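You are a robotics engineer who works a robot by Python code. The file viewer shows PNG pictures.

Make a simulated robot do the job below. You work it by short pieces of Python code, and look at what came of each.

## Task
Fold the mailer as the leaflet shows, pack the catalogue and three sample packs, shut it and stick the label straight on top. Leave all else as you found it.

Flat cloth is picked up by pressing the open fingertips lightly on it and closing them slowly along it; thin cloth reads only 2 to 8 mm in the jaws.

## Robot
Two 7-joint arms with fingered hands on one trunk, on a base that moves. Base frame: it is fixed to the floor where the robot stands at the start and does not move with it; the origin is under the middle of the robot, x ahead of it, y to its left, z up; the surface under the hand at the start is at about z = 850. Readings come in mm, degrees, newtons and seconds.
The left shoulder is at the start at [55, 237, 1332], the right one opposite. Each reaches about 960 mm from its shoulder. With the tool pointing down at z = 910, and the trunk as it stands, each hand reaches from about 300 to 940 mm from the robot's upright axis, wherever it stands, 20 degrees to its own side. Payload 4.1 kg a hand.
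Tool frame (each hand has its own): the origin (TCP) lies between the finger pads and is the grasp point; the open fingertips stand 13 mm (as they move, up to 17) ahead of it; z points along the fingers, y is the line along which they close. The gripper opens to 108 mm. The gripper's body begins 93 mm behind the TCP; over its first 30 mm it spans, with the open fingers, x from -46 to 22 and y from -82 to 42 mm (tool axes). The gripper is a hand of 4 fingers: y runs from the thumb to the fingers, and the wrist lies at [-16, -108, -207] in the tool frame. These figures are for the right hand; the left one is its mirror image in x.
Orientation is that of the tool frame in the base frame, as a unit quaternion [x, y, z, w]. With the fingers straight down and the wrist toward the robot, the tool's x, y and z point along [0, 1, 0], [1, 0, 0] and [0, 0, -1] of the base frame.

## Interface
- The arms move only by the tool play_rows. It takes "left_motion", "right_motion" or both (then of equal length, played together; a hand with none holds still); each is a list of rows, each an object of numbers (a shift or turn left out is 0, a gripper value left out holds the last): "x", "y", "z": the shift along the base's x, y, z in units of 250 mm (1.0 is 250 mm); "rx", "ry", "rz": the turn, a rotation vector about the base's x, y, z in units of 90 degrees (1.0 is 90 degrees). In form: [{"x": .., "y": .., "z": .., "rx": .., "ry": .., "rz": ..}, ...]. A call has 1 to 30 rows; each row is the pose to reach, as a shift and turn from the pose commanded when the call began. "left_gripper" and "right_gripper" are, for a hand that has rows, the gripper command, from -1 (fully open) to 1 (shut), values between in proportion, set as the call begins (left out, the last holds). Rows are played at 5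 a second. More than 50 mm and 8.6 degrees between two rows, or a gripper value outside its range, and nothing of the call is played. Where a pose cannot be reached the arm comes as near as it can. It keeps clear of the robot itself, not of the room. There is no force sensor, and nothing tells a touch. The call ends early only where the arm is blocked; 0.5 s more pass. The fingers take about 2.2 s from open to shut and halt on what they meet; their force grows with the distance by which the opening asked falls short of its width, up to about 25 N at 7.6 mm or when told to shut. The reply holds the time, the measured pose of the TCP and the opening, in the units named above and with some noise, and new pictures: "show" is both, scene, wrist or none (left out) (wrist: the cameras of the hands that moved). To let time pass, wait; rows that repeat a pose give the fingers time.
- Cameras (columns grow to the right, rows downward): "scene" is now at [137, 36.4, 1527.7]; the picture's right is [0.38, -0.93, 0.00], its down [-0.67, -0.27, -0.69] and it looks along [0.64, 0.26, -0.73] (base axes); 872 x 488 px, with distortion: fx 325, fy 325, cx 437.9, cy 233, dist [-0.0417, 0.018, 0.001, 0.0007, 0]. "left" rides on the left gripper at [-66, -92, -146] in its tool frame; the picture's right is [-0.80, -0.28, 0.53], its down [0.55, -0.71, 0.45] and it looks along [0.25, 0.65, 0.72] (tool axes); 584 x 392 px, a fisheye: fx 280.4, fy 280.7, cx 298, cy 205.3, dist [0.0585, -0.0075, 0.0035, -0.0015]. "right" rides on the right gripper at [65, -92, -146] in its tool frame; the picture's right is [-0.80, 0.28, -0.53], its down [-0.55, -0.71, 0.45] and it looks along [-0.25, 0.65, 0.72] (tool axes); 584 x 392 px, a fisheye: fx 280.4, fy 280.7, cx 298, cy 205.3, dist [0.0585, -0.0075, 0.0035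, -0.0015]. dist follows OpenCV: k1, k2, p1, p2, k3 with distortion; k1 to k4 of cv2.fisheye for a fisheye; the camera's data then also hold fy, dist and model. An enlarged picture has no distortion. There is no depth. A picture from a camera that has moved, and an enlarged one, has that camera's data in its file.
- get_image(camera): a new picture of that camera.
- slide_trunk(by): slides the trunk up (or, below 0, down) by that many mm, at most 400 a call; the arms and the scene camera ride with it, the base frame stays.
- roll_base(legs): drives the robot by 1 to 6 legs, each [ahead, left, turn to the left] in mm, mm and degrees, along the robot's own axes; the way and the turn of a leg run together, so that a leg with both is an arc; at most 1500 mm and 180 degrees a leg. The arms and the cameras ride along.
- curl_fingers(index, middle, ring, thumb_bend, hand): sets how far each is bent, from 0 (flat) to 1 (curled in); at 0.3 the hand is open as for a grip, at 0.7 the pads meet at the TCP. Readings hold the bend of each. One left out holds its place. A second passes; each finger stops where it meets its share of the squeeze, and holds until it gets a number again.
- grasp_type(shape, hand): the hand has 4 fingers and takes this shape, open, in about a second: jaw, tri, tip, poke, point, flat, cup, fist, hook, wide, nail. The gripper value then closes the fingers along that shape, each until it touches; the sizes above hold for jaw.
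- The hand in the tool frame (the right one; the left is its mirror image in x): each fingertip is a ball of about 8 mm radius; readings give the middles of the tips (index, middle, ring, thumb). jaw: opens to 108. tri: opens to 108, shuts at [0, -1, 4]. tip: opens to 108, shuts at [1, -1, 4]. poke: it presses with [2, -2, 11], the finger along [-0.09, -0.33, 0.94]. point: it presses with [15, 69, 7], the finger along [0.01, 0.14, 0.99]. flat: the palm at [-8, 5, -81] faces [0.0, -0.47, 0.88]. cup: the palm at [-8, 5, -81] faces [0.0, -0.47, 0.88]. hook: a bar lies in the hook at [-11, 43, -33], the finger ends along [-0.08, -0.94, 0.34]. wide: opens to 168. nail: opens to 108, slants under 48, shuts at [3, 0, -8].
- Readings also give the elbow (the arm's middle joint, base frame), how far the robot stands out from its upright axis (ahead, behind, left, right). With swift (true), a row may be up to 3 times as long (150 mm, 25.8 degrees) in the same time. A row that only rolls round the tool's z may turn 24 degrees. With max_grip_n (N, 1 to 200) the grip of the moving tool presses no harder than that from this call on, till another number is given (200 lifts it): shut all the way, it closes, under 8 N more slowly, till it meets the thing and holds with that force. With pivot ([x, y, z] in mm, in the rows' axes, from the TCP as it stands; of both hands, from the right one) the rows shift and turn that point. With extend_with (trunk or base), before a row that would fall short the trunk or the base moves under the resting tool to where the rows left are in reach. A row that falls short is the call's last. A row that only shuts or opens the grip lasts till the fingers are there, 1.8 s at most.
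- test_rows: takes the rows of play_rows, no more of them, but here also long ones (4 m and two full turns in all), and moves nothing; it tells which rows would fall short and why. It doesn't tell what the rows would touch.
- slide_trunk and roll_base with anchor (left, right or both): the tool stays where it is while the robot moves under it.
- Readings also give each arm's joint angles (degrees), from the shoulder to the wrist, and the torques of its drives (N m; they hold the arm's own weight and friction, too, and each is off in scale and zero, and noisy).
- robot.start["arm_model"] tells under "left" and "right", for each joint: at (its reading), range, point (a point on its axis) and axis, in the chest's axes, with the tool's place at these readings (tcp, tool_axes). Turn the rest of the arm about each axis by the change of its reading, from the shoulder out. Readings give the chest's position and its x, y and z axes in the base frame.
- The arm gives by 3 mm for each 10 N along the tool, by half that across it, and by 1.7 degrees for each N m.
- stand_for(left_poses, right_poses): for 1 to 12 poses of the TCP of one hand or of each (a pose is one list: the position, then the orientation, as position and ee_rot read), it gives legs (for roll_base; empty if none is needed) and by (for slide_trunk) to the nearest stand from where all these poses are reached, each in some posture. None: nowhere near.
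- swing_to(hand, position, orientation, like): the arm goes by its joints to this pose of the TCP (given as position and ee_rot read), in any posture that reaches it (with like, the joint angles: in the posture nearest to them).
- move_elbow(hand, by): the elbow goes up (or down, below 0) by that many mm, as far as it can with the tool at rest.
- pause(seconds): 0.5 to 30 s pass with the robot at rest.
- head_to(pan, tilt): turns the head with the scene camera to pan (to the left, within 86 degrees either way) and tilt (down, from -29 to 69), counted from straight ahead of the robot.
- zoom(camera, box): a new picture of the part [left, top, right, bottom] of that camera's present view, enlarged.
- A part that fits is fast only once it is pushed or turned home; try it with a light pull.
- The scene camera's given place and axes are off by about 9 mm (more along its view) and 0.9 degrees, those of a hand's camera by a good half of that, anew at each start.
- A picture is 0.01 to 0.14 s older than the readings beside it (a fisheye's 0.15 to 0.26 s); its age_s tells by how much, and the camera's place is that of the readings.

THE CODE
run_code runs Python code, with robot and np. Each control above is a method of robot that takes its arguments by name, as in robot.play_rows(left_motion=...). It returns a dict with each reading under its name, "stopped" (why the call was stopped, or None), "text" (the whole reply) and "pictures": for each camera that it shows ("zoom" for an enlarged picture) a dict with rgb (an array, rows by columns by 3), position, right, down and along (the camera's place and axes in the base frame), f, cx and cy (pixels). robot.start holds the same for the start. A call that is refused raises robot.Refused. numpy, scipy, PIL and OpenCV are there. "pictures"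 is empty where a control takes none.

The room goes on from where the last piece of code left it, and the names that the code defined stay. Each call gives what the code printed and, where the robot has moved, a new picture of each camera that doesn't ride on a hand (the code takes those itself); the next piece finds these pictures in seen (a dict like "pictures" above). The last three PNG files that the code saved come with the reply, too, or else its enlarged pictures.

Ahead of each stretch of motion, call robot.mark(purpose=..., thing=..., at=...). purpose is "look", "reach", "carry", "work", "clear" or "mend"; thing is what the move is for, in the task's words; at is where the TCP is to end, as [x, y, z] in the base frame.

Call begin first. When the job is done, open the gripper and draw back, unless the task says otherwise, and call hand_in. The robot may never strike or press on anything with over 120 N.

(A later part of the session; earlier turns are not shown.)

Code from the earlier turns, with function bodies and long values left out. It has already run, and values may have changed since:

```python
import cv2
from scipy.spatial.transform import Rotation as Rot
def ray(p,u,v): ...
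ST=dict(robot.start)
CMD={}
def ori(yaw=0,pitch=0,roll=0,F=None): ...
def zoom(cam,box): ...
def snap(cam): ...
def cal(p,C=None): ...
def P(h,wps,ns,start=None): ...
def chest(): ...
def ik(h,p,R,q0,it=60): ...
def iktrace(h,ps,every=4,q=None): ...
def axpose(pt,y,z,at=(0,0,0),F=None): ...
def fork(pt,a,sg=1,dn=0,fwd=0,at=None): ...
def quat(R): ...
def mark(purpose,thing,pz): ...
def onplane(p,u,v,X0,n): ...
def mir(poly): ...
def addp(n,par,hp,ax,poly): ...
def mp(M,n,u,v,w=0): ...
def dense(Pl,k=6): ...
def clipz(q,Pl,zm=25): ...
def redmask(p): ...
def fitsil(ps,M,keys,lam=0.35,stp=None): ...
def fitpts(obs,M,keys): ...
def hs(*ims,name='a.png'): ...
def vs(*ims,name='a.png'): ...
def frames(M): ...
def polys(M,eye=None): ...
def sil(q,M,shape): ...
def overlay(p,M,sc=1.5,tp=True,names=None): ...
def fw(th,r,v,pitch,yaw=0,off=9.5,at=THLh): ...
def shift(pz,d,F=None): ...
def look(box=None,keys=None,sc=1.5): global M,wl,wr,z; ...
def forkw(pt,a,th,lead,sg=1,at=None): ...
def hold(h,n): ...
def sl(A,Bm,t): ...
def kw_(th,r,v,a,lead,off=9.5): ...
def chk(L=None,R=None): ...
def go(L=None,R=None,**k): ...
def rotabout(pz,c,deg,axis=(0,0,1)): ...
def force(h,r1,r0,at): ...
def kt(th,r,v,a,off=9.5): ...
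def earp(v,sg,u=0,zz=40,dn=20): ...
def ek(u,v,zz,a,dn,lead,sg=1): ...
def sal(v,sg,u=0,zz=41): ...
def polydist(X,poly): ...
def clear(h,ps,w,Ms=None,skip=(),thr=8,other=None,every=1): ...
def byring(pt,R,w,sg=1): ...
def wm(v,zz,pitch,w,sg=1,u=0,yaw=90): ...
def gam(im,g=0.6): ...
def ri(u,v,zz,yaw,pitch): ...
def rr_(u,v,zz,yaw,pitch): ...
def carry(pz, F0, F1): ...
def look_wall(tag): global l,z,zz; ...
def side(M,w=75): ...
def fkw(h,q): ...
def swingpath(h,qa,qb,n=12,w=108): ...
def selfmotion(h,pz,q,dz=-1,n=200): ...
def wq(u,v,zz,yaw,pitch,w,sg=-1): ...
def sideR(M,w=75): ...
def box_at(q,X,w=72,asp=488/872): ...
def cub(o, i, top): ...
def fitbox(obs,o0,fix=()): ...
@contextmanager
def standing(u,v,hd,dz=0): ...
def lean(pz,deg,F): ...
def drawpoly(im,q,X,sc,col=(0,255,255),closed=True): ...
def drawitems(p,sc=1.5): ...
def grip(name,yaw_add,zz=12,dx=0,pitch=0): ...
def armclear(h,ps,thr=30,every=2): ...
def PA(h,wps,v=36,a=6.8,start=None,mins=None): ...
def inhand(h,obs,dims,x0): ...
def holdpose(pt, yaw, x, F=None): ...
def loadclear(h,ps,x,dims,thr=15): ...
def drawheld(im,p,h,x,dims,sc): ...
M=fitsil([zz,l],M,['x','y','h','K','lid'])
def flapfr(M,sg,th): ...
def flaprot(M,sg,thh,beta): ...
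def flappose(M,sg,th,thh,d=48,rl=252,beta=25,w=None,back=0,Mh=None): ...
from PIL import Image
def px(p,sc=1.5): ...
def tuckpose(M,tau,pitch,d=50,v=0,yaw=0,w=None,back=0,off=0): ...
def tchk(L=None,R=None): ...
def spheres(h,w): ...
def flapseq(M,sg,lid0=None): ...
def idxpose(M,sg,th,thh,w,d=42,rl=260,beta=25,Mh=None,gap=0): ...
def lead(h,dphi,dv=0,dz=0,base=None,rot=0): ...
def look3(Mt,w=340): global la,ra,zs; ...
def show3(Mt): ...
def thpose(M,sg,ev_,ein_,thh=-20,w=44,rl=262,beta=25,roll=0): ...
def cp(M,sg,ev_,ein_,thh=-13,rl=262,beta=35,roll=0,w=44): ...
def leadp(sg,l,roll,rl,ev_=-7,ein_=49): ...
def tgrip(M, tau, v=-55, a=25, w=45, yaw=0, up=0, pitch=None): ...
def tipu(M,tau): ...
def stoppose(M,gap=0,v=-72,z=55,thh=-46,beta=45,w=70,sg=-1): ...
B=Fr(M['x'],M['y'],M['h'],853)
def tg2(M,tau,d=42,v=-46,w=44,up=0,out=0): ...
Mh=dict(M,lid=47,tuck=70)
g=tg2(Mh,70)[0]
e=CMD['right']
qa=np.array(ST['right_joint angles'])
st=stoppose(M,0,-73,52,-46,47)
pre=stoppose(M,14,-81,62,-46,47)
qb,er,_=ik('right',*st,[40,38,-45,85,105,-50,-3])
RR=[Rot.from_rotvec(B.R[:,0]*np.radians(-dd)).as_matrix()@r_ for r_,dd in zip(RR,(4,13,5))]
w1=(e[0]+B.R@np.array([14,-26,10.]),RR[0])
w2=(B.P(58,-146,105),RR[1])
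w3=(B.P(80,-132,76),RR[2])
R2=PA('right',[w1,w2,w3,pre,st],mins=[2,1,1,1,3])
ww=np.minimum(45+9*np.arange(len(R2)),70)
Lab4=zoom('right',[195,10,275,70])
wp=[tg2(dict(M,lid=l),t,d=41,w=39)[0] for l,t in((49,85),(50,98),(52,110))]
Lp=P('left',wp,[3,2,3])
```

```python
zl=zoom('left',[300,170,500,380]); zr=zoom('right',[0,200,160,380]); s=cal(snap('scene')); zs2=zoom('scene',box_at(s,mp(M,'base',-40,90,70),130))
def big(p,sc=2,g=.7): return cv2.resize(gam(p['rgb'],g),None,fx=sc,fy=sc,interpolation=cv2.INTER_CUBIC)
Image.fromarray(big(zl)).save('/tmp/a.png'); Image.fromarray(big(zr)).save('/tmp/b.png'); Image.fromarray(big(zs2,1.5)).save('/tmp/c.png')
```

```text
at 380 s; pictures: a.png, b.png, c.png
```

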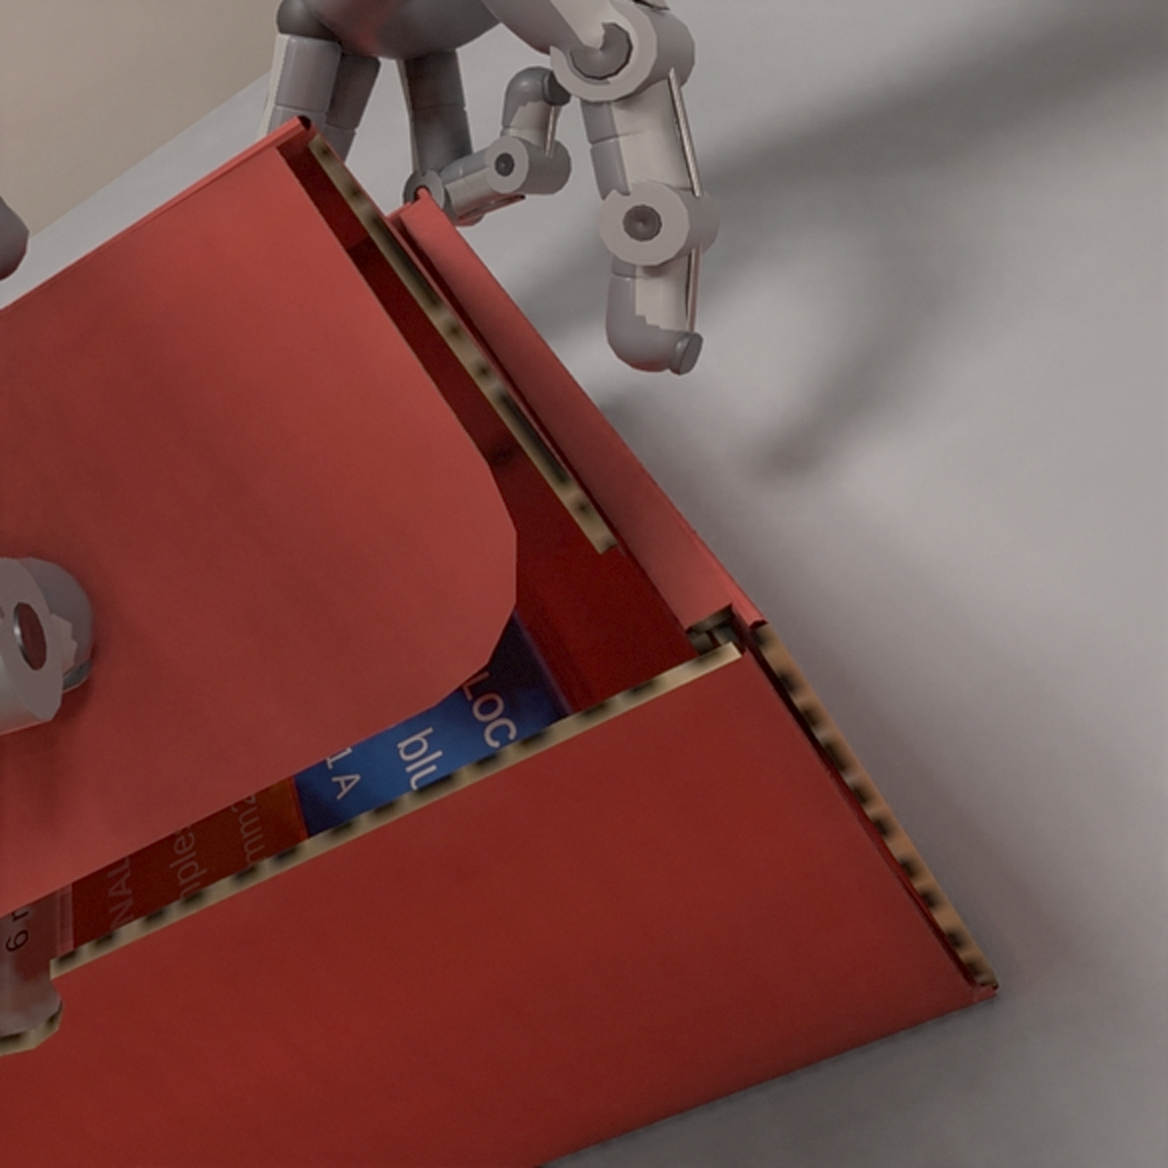

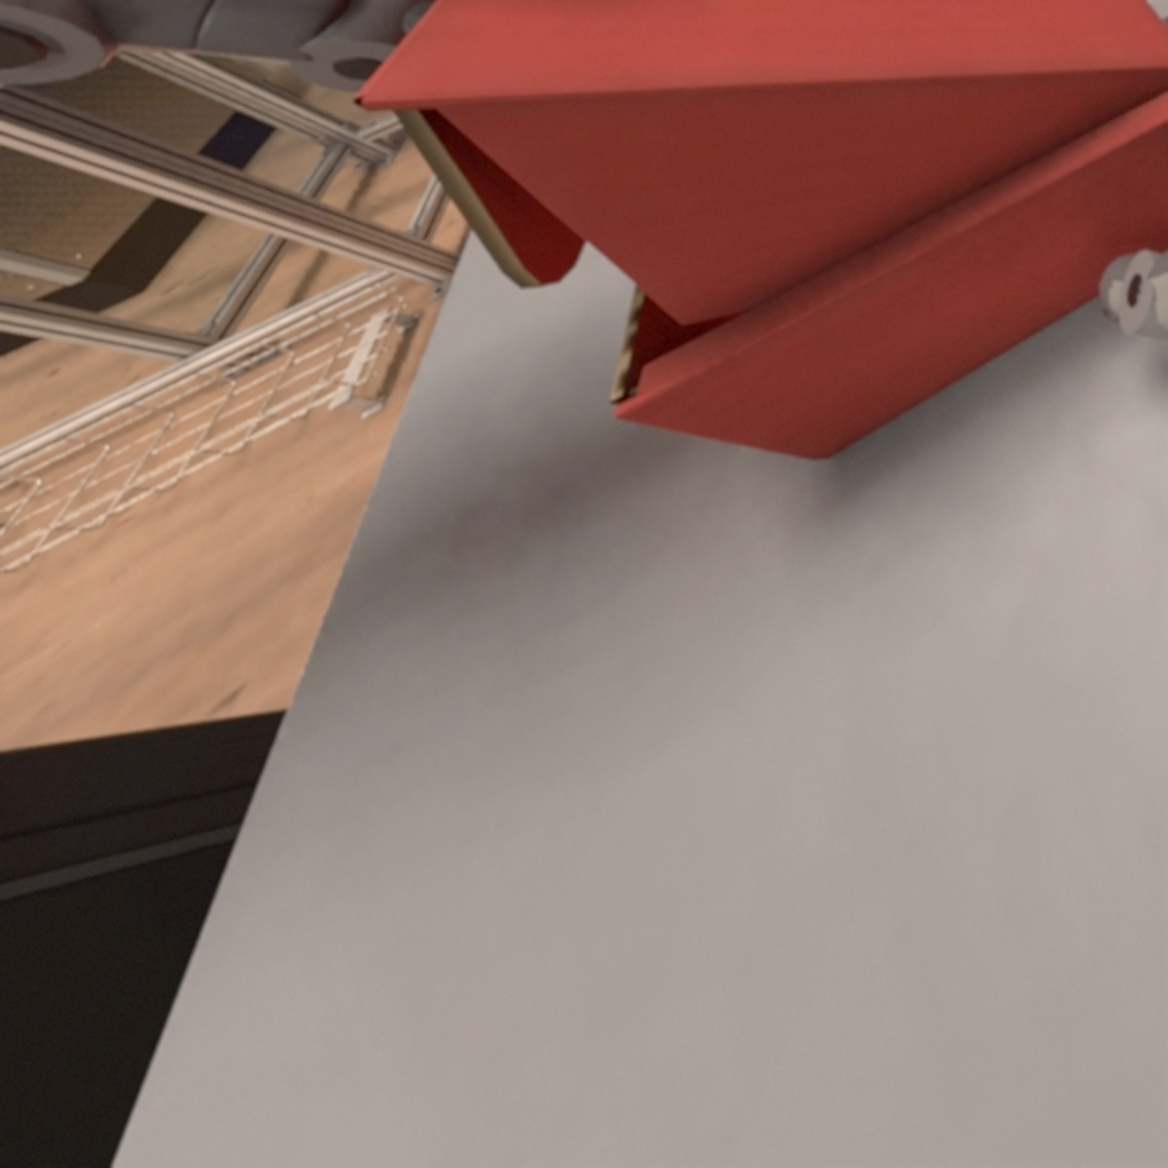

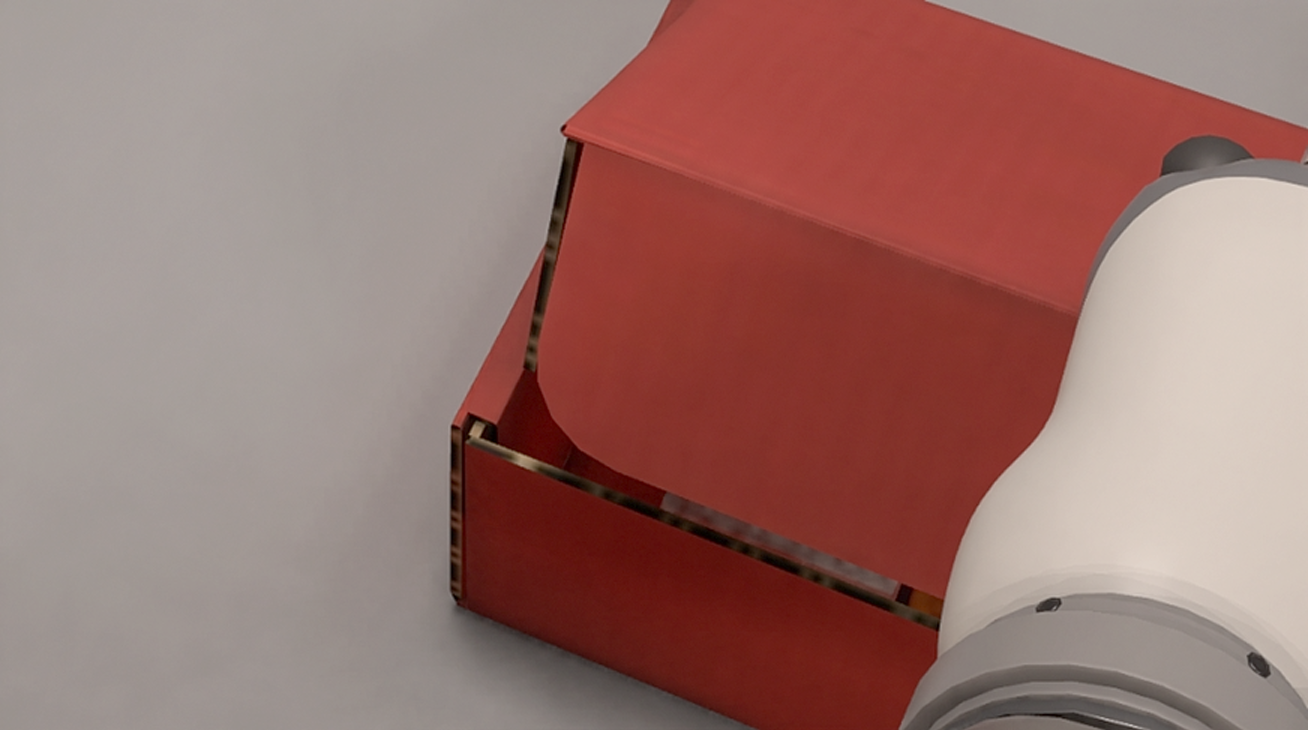

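```python
def side(p,sc,pts):
    q=cal(p); out=[]
    for pp in pts:
        o,d=ray(q,*px(pp,sc)); o=B.inv(o); d=B.R.T@d; out.append((o[[0,2]],d[[0,2]]/np.linalg.norm(d[[0,2]])))
    return out
def isect(rs):
    A=np.array([[d[1],-d[0]] for o,d in rs]); b=np.array([d[1]*o[0]-d[0]*o[1] for o,d in rs]); x=np.linalg.lstsq(A,b,rcond=None)[0]; return x.round(1),(A@x-b).round(1)
tk=side(zl,2,[(0,905),(415,716)])+side(zs2,1.5,[(620,472),(940,595)])+side(zr,2,[(584,243)])
fw=side(zl,2,[(53,963),(730,643)])+side(zs2,1.5,[(475,436),(940,616)])+side(zr,2,[(624,398),(645,296)])
cr=side(zl,2,[(0,312),(296,120)])+side(zs2,1.5,[(566,130),(1078,308)])+side(zr,2,[(361,100),(438,0)])
print('tuck edge',isect(tk)); print('wall inner top',isect(fw)); print('crease',isect(cr))
for l,t in((56,100),(58,98),(58,102),(60,100)): print(l,t,B.inv(mp(dict(M,lid=l,tuck=t),'tuck',373.7,0,-3)).round(1),B.inv(mp(dict(M,lid=l,tuck=t),'lid',302,0,-3)).round(1))
print(B.inv(mp(M,'F',-153,0,0)),B.inv(mp(M,'lid',152.5,0,-1.5)))
```

```text
tuck edge (array([-79.6,  91.6]), array([ 0.9, -0.8, -0.3,  0.1,  0. ]))
wall inner top (array([-75.6,  75.8]), array([-0.3, -0.4,  0.1,  0.7, -0.1, -0.1]))
crease (array([-49.4, 156.9]), array([-0.5, -0.5, -0.2,  0.9, -0.1, -0.5]))
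56 100 [-80.1   0.   89.7] [-50.2   0.  156.5]
58 98 [-82.8   0.   85.2] [-53.    0.  152.1]
58 102 [-78.2   0.   83.4] [-53.    0.  152.1]
60 100 [-80.8   0.   78.8] [-55.6  -0.  147.6]
[-7.63353375e+01  1.29318478e-15  7.50145273e+01] [7.47757626e+01 1.11715393e-15 7.44804383e+01]
at 380 s; pictures: none, as the robot has not moved
```

```python
Hh=B.P(76,0,75.5); axl=-B.R[:,1]
def about(h,tipi,dphi,dr=0,dpitch=None,base=None,dz=0):
    p0,R0=base or CMD[h]; tip=np.array(ST[h+'_fingertips'][tipi]) if np.isscalar(tipi) else np.array(tipi); X=p0+R0@tip
    r=X-Hh; r_=r-axl*(r@axl); X2=Hh+Rot.from_rotvec(axl*np.radians(dphi)).apply(r+dr*r_/np.linalg.norm(r_))+[0,0,dz]
    R=Rot.from_rotvec(axl*np.radians(dphi if dpitch is None else dpitch)).as_matrix()@R0
    return (X2-R@tip,R)
a1=about('left',3,1.5,-7.5,-4)
print(B.inv(a1[0]).round(1),(B.R.T@a1[1][:,2]).round(2),(B.R.T@CMD['left'][1][:,2]).round(2))
go(P('left',[a1],[3]),None); print(ST['left_fingertips'])
zl=zoom('left',[300,170,500,380]); zr=zoom('right',[0,200,160,380]); s=cal(snap('scene')); zs2=zoom('scene',box_at(s,mp(M,'base',-40,90,70),130))
Image.fromarray(big(zl)).save('/tmp/a.png'); Image.fromarray(big(zr)).save('/tmp/b.png'); Image.fromarray(big(zs2,1.5)).save('/tmp/c.png')
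```

```text
[-37.4 -46.  137.2] [ 0.5   0.   -0.87] [ 0.56  0.   -0.83]
left 3 [4.5 1.7]
every row is in reach
t 380.9
left tcpB [-40.5 -46.5 138. ] errB [-3.  -0.5  0.8] ang 0.3 w 45.3 q [34.8, 22.0, -80.5, 120.6, -30.6, -97.6, 83.3] elbB [-261.  292.  180.]
   tipsB [[-12.6, -55.1, 148.8], [-11.6, -36.9, 149.6], [-77.3, -19.3, 185.9], [-66.1, -43.4, 120.2]] bend [0.53, 0.54, 0.95, 0.53]
right tcpB [  63.2 -110.5   47.8] errB [ 1.3  0.1 -0.1] ang 0.4 w 70.7 q [48.2, 45.6, -62.0, 85.7, 113.3, -41.9, -6.5] elbB [-163. -487.  315.]
   tipsB [[87.1, -73.0, 51.2], [95.3, -83.4, 38.7], [100.9, -158.9, 73.4], [34.0, -142.3, 41.7]] bend [0.44, 0.44, 0.95, 0.43]
[[-8.7, 29.5, 4.6], [9.5, 30.8, 4.4], [27.5, -7.8, -59.8], [3.2, -31.1, 2.6]]
at 381 s; pictures: scene, a.png, b.png, c.png
```

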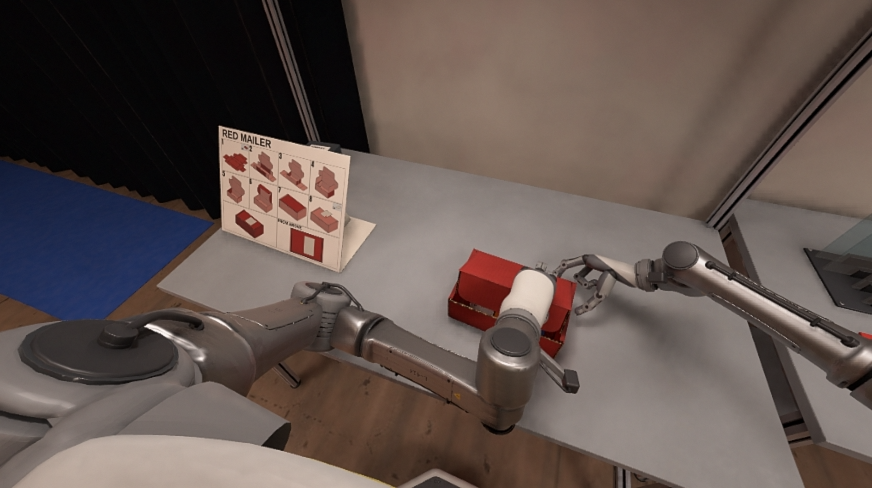

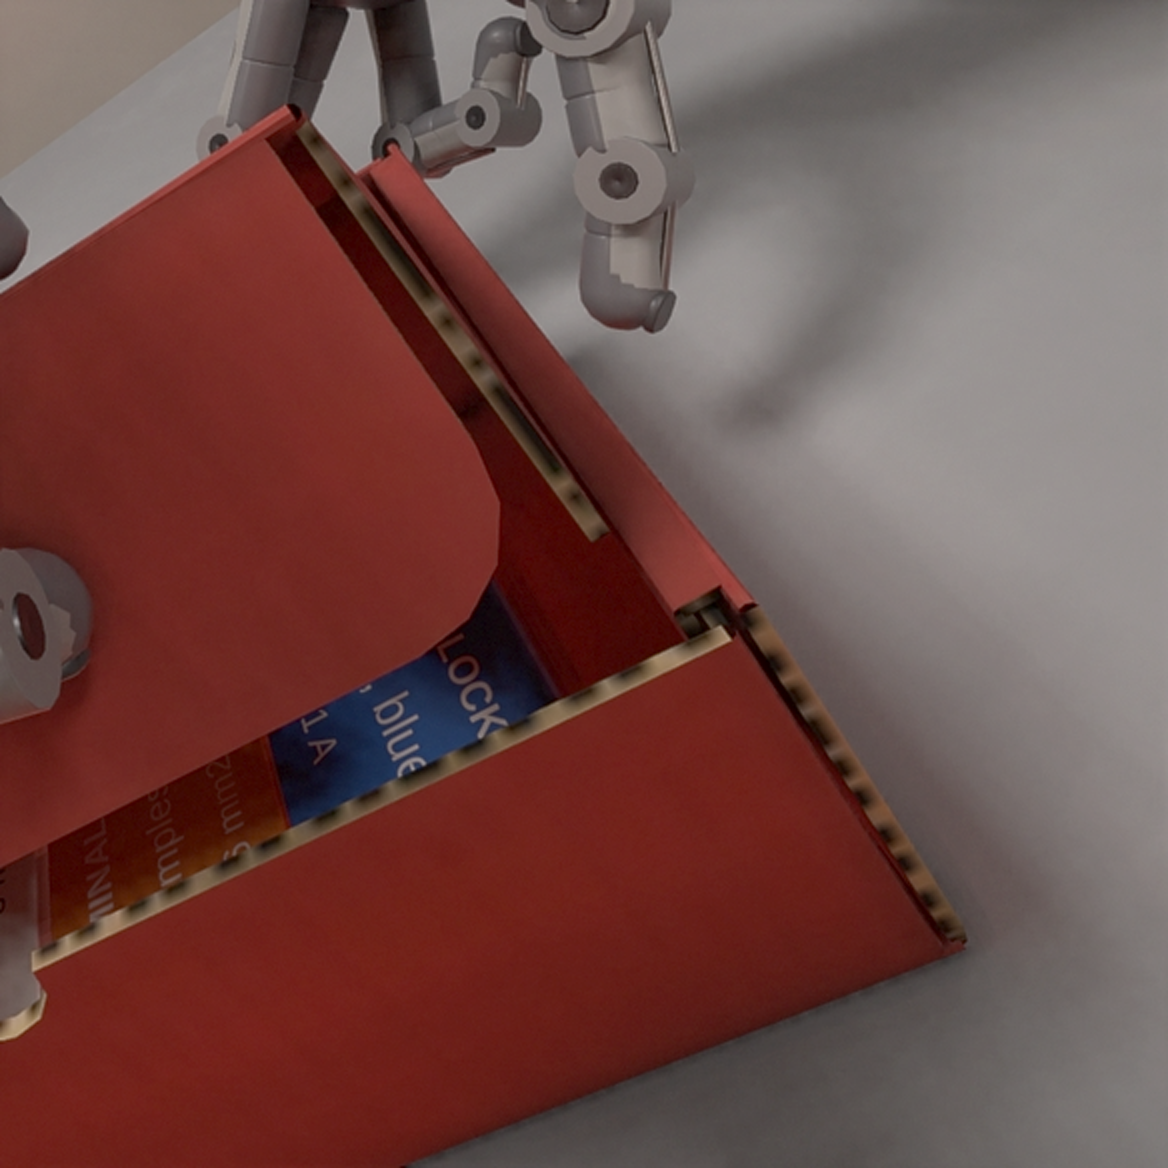

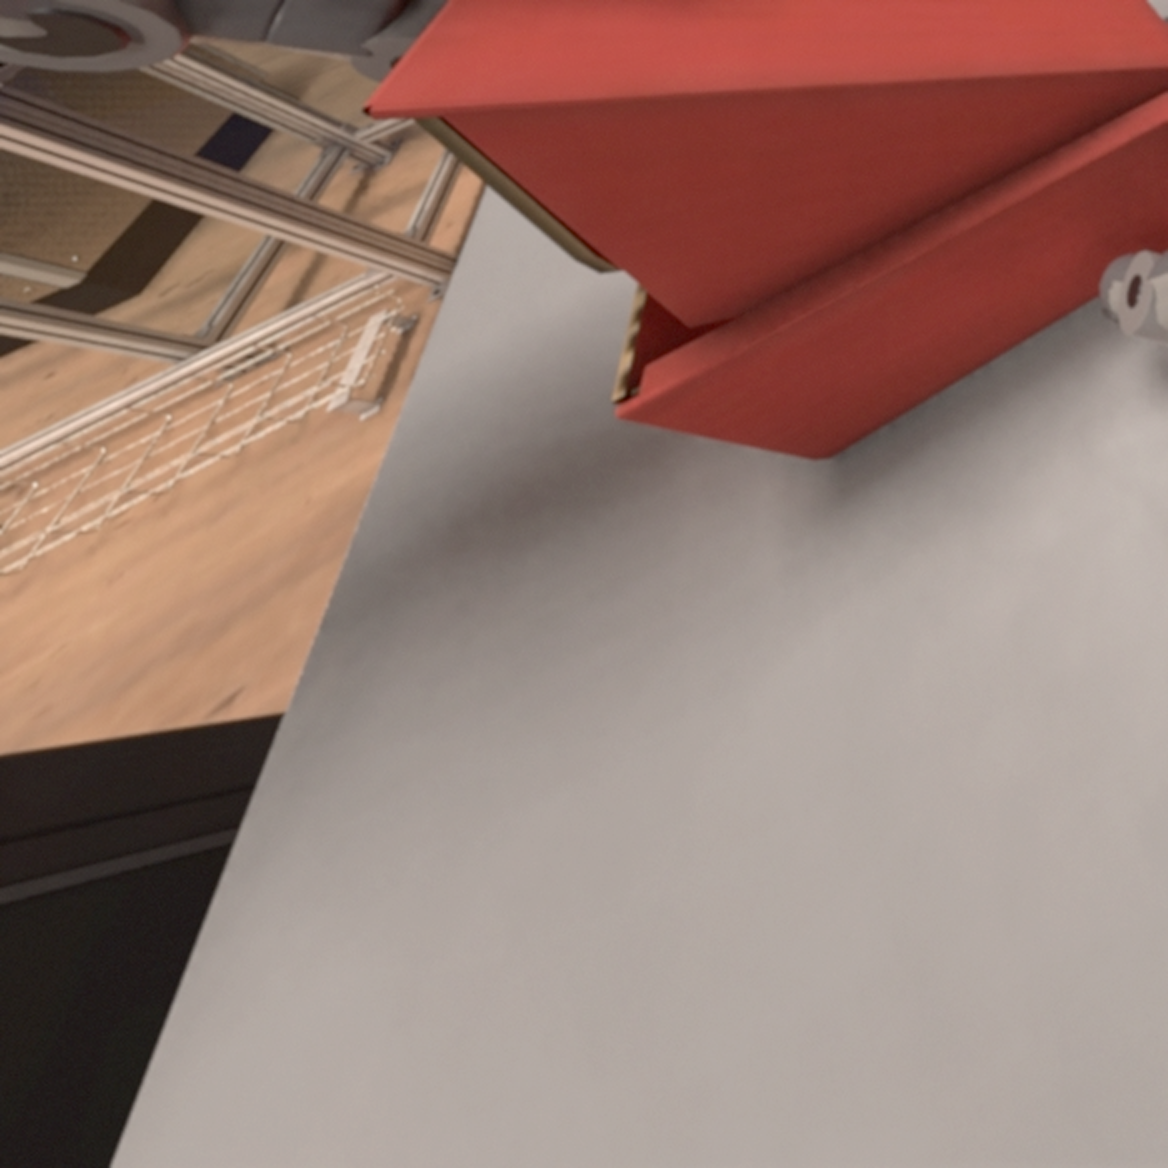

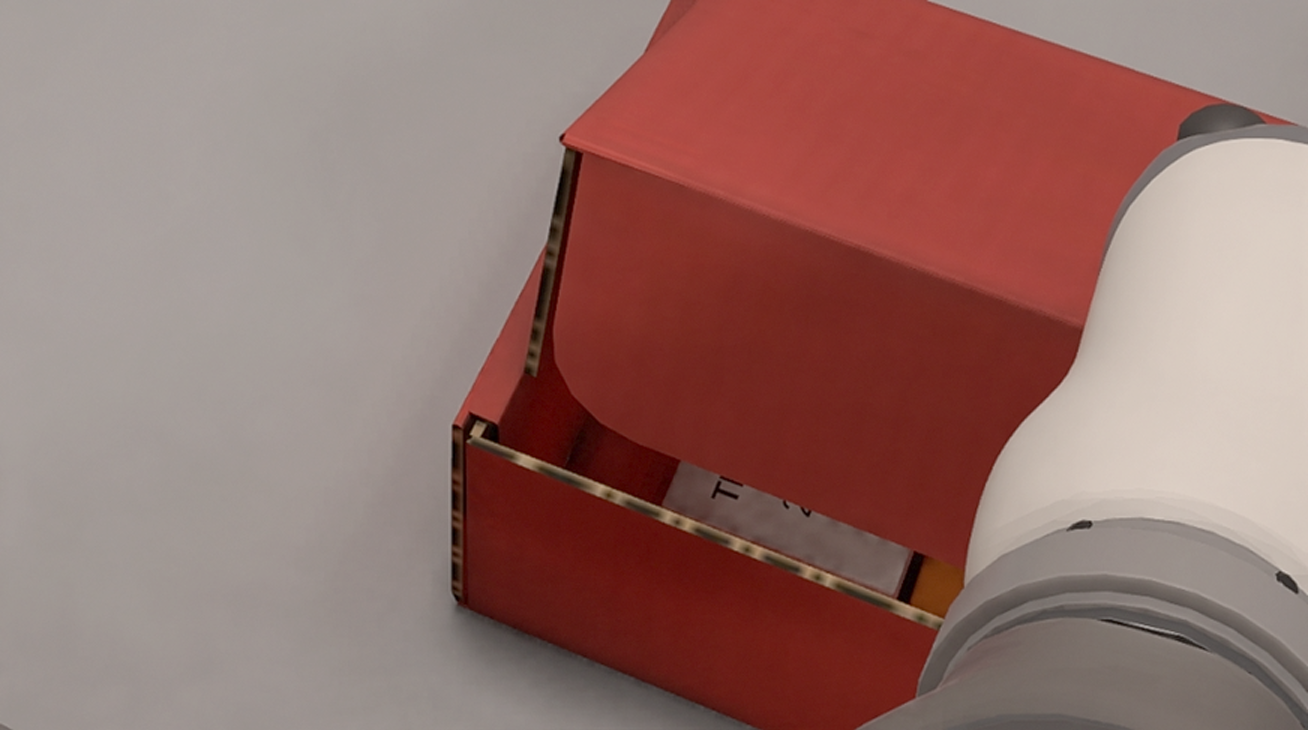

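```python
tk=side(zl,2,[(0,866),(400,664)])+side(zs2,1.5,[(640,444),(962,567)])
fw=side(zl,2,[(35,955),(722,626)])+side(zs2,1.5,[(475,436),(940,616)])
cr=side(zl,2,[(0,293),(286,106)])+side(zs2,1.5,[(564,138),(1080,318)])+side(zr,2,[(366,108),(448,0)])
T_=isect(tk)[0];W_=isect(fw)[0]; print(T_,W_,isect(cr),np.linalg.norm(T_-[76,75.5]),np.linalg.norm(W_-[76,75.5]))
```

```text
[-65.3  80.6] [-70.1  67. ] (array([-50.6, 154.9]), array([-1.1, -1.1,  0.3,  1.3, -0.4, -0.8])) 141.39200826072172 146.34705326722502
at 381 s; pictures: none, as the robot has not moved
```

```python
b1=[about('left',3,a_,0,p_) for a_,p_ in((5.5,3.5),(11.5,8))]
mark('work','lid of the mailer',b1[-1])
go(P('left',b1,[3,3]),None); print(ST['left_fingertips'])
zl=zoom('left',[300,170,500,380]); zr=zoom('right',[0,200,160,380]); s=cal(snap('scene')); zs2=zoom('scene',box_at(s,mp(M,'base',-40,90,70),130))
Image.fromarray(big(zl)).save('/tmp/a.png'); Image.fromarray(big(zr)).save('/tmp/b.png'); Image.fromarray(big(zs2,1.5)).save('/tmp/c.png')
```

```text
left 6 [5.3 1.8]
every row is in reach
t 382.4
left tcpB [-48.5 -44.6 114.3] errB [-2.4  1.4  2.3] ang 0.2 w 44.9 q [32.5, 23.1, -86.1, 114.8, -42.5, -93.8, 90.1] elbB [-279.  301.  173.]
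   tipsB [[-22.4, -53.3, 128.7], [-21.5, -35.1, 129.7], [-91.3, -17.2, 156.8], [-69.7, -42.0, 93.0]] bend [0.53, 0.54, 0.95, 0.54]
right tcpB [  62.8 -110.4   47.7] errB [ 0.9  0.3 -0.2] ang 0.6 w 71.3 q [48.2, 45.6, -62.0, 85.7, 113.3, -41.9, -6.5] elbB [-163. -487.  315.]
   tipsB [[85.2, -71.7, 51.8], [95.0, -83.3, 38.6], [100.4, -158.9, 73.3], [33.6, -142.1, 41.6]] bend [0.44, 0.44, 0.95, 0.43]
[[-8.7, 29.5, 4.6], [9.5, 30.8, 4.4], [27.5, -7.8, -59.8], [2.7, -29.8, 3.9]]
at 382 s; pictures: scene, a.png, b.png, c.png
```

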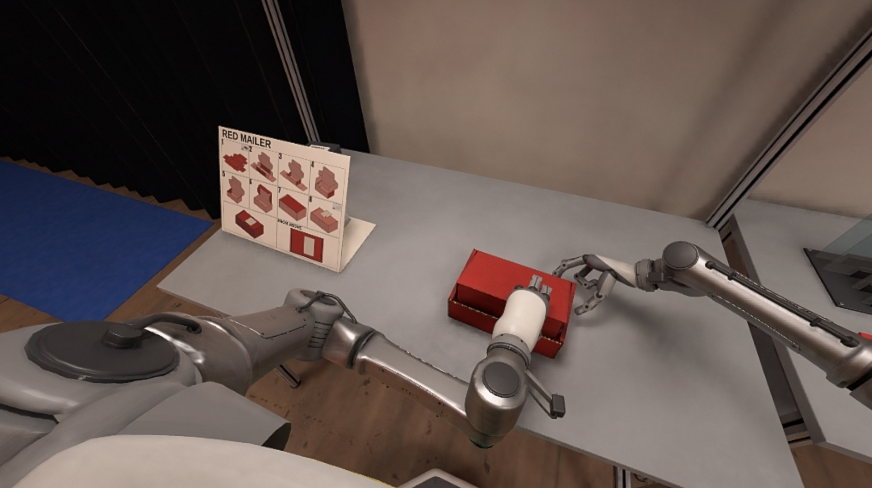

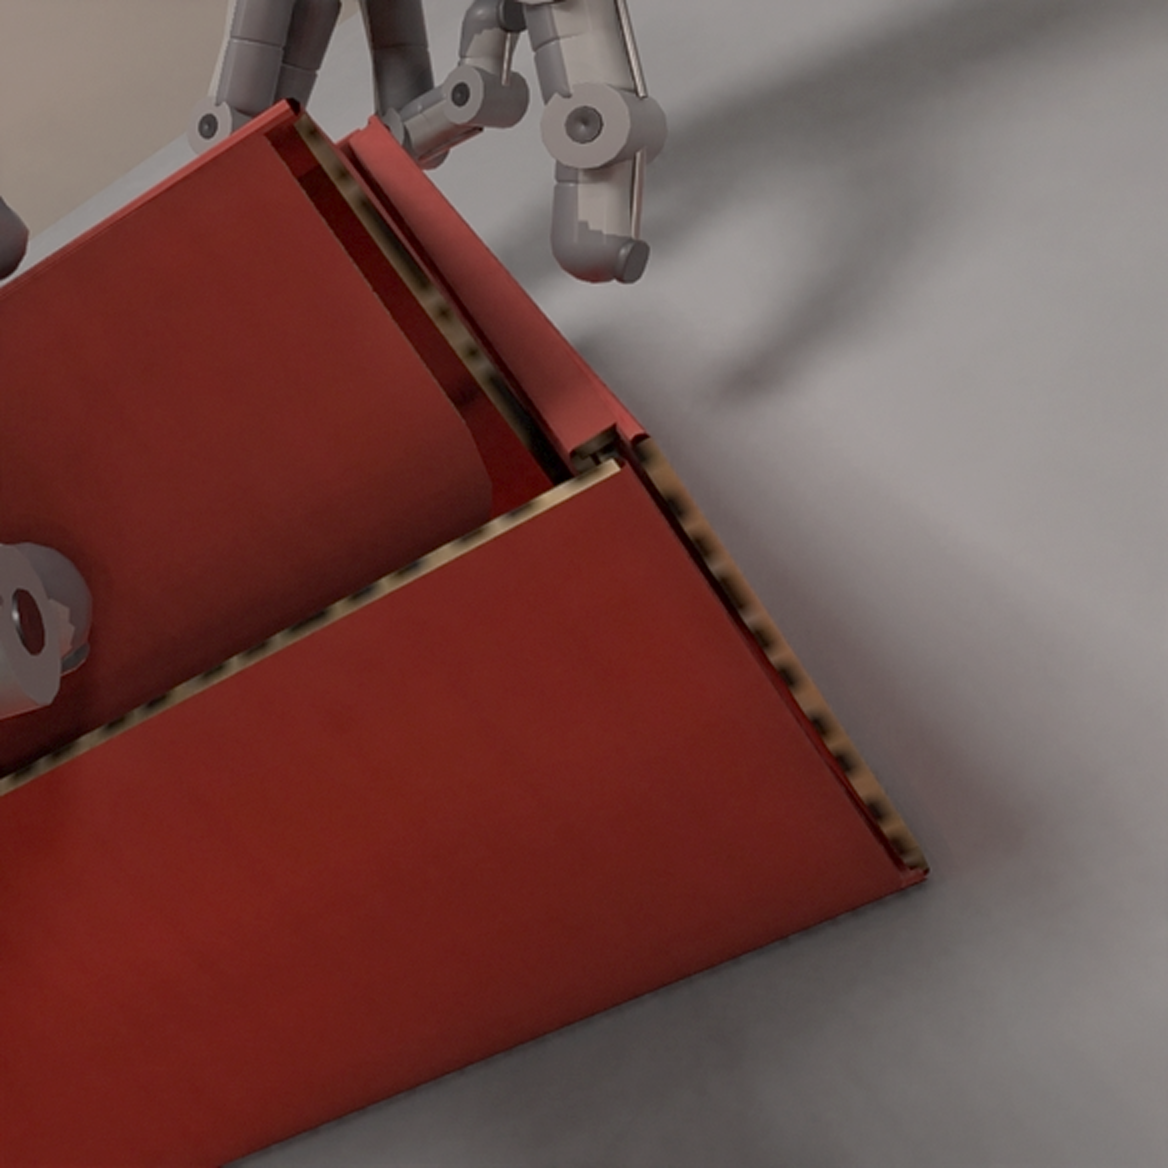

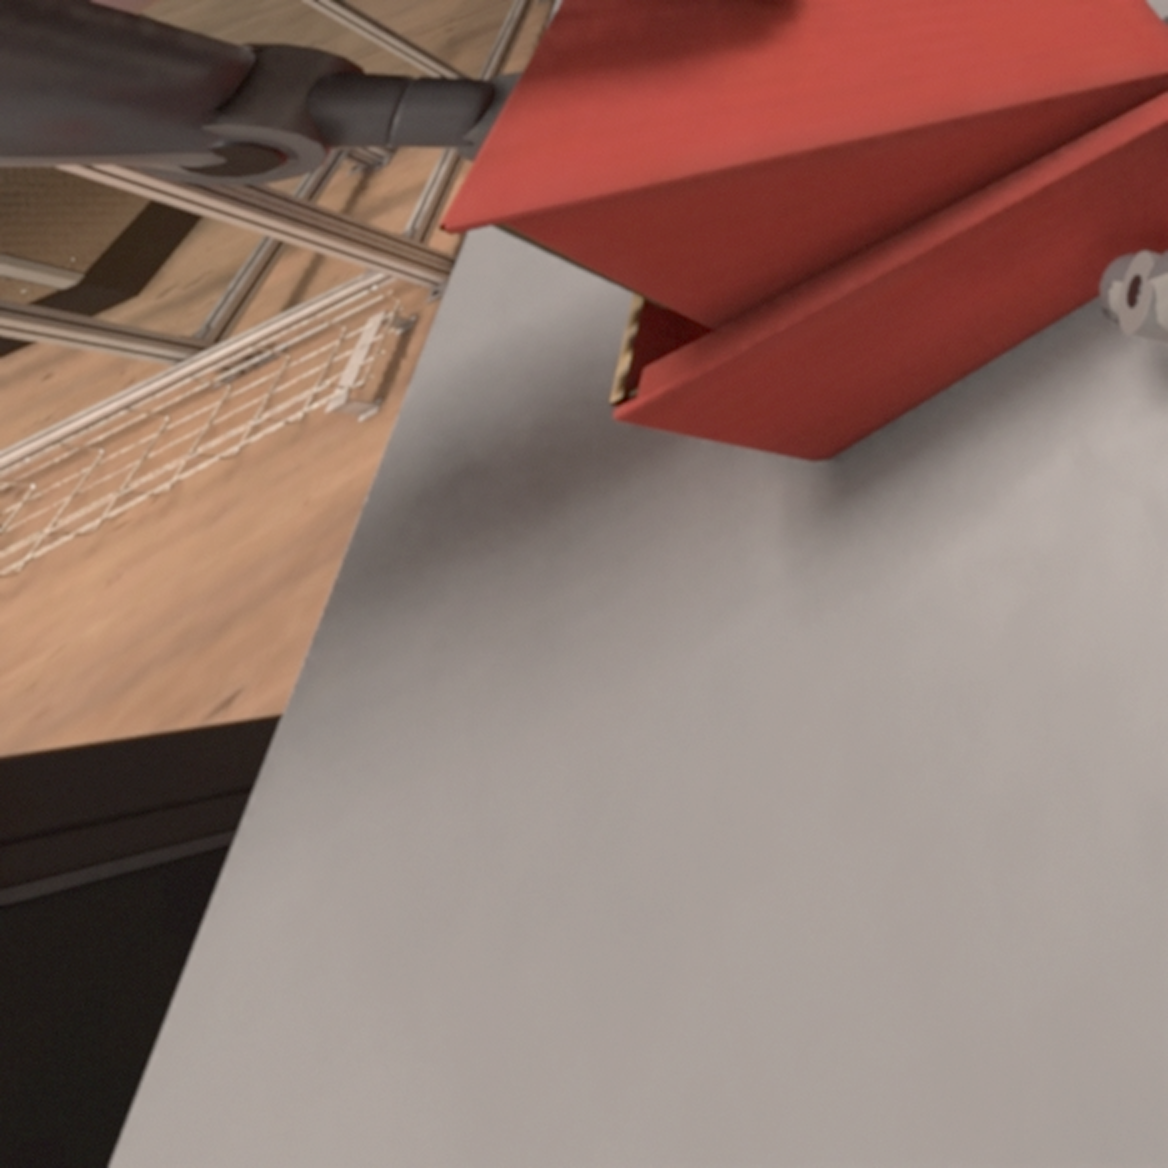

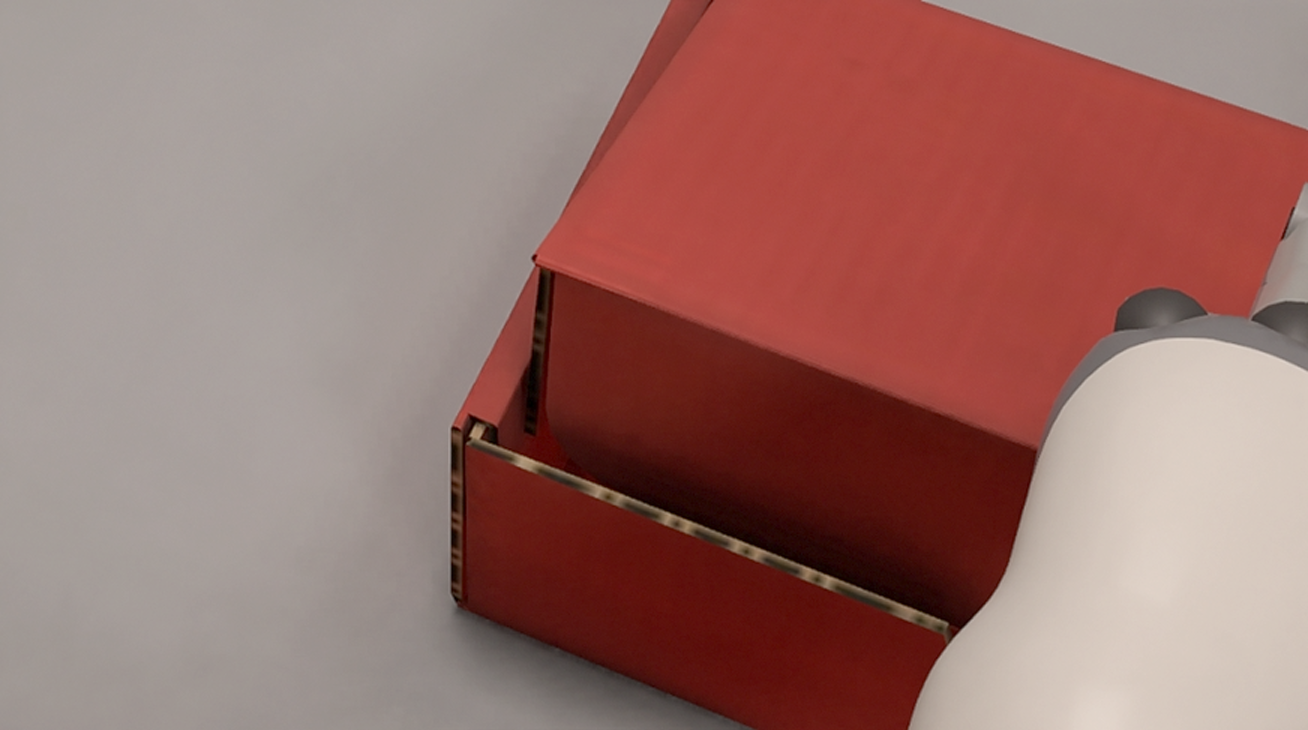

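```python
ft=np.array([0.4,30.1,4.5])
def fpose(u,z,pitch,v=-45): 
    R=ori(0,pitch,0); return (B.P(u,v,z)-R@ft,R)
print(B.inv(CMD['left'][0]+CMD['left'][1]@ft).round(1))
wp=[fpose(-23,120.5,27),fpose(-31,107,19),fpose(-37,93,13),fpose(-40,80,9)]
Lp=P('left',wp,[3,2,2,3])
zz=[B.inv(p_+R_@ft) for p_,R_ in Lp]
Ms=[dict(M,lid=min(90,90-1.3-np.degrees(np.arctan2(z[2]+2-75.5,76-z[0]))+4.8),tuck=96) for z in zz]
clear('left',Lp,44,Ms=Ms,skip=('lid',),thr=10); armclear('left',Lp)
mark('work','lid of the mailer',wp[-1])
r_0=dict(ST)
go(Lp,None); print(ST['left_fingertips'],force('left',ST,r_0,(0,30,4)))
zl=zoom('left',[300,170,500,380]); zr=zoom('right',[0,100,380,392]); s=cal(snap('scene')); zs2=zoom('scene',box_at(s,mp(M,'base',0,0,60),240))
Image.fromarray(big(zl)).save('/tmp/a.png'); Image.fromarray(big(zr)).save('/tmp/b.png'); Image.fromarray(big(zs2,1.5)).save('/tmp/c.png')
```

```text
[-19.6 -45.6 127. ]
   left tuck 0:thT-5 1:thT-8 2:thT-6 3:thT+0 4:thT+6 5:thT+10
   left F 4:thT+9 5:thT+9 6:thT+10
  arm left  [ 32.  21. -75. 121. -11. -99.  80.] 0.0
left 10 [7.5 4.1]
every row is in reach
t 384.8
left tcpB [-71.1 -45.8  80.8] errB [-0.6 -0.4  1.1] ang 0.5 w 44.3 q [31.9, 20.4, -75.2, 121.6, -11.2, -100.3, 79.9] elbB [-274.  286.  168.]
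   tipsB [[-41.2, -54.5, 81.1], [-39.9, -36.3, 81.5], [-88.5, -18.4, 138.6], [-101.4, -42.2, 73.6]] bend [0.53, 0.54, 0.95, 0.54]
right tcpB [  63.4 -109.7   48. ] errB [1.6 0.9 0.1] ang 0.3 w 71.5 q [48.2, 45.6, -62.0, 85.7, 113.3, -42.1, -6.6] elbB [-163. -487.  315.]
   tipsB [[85.8, -72.0, 50.8], [95.5, -82.5, 38.8], [101.4, -158.0, 73.7], [34.4, -141.7, 41.9]] bend [0.44, 0.44, 0.95, 0.43]
[[-8.7, 29.5, 4.6], [9.5, 30.8, 4.4], [27.5, -7.8, -59.8], [3.6, -31.1, 2.1]] (array([5.4, 2.6, 2.6]), array([-1.8, -1.9, -3.8,  0.4,  1.3,  0.4,  0. ]), array([ 0.7, -0. , -1. , -0.3, -0.1, -0. ,  0.1]))
at 385 s; pictures: scene, a.png, b.png, c.png
```

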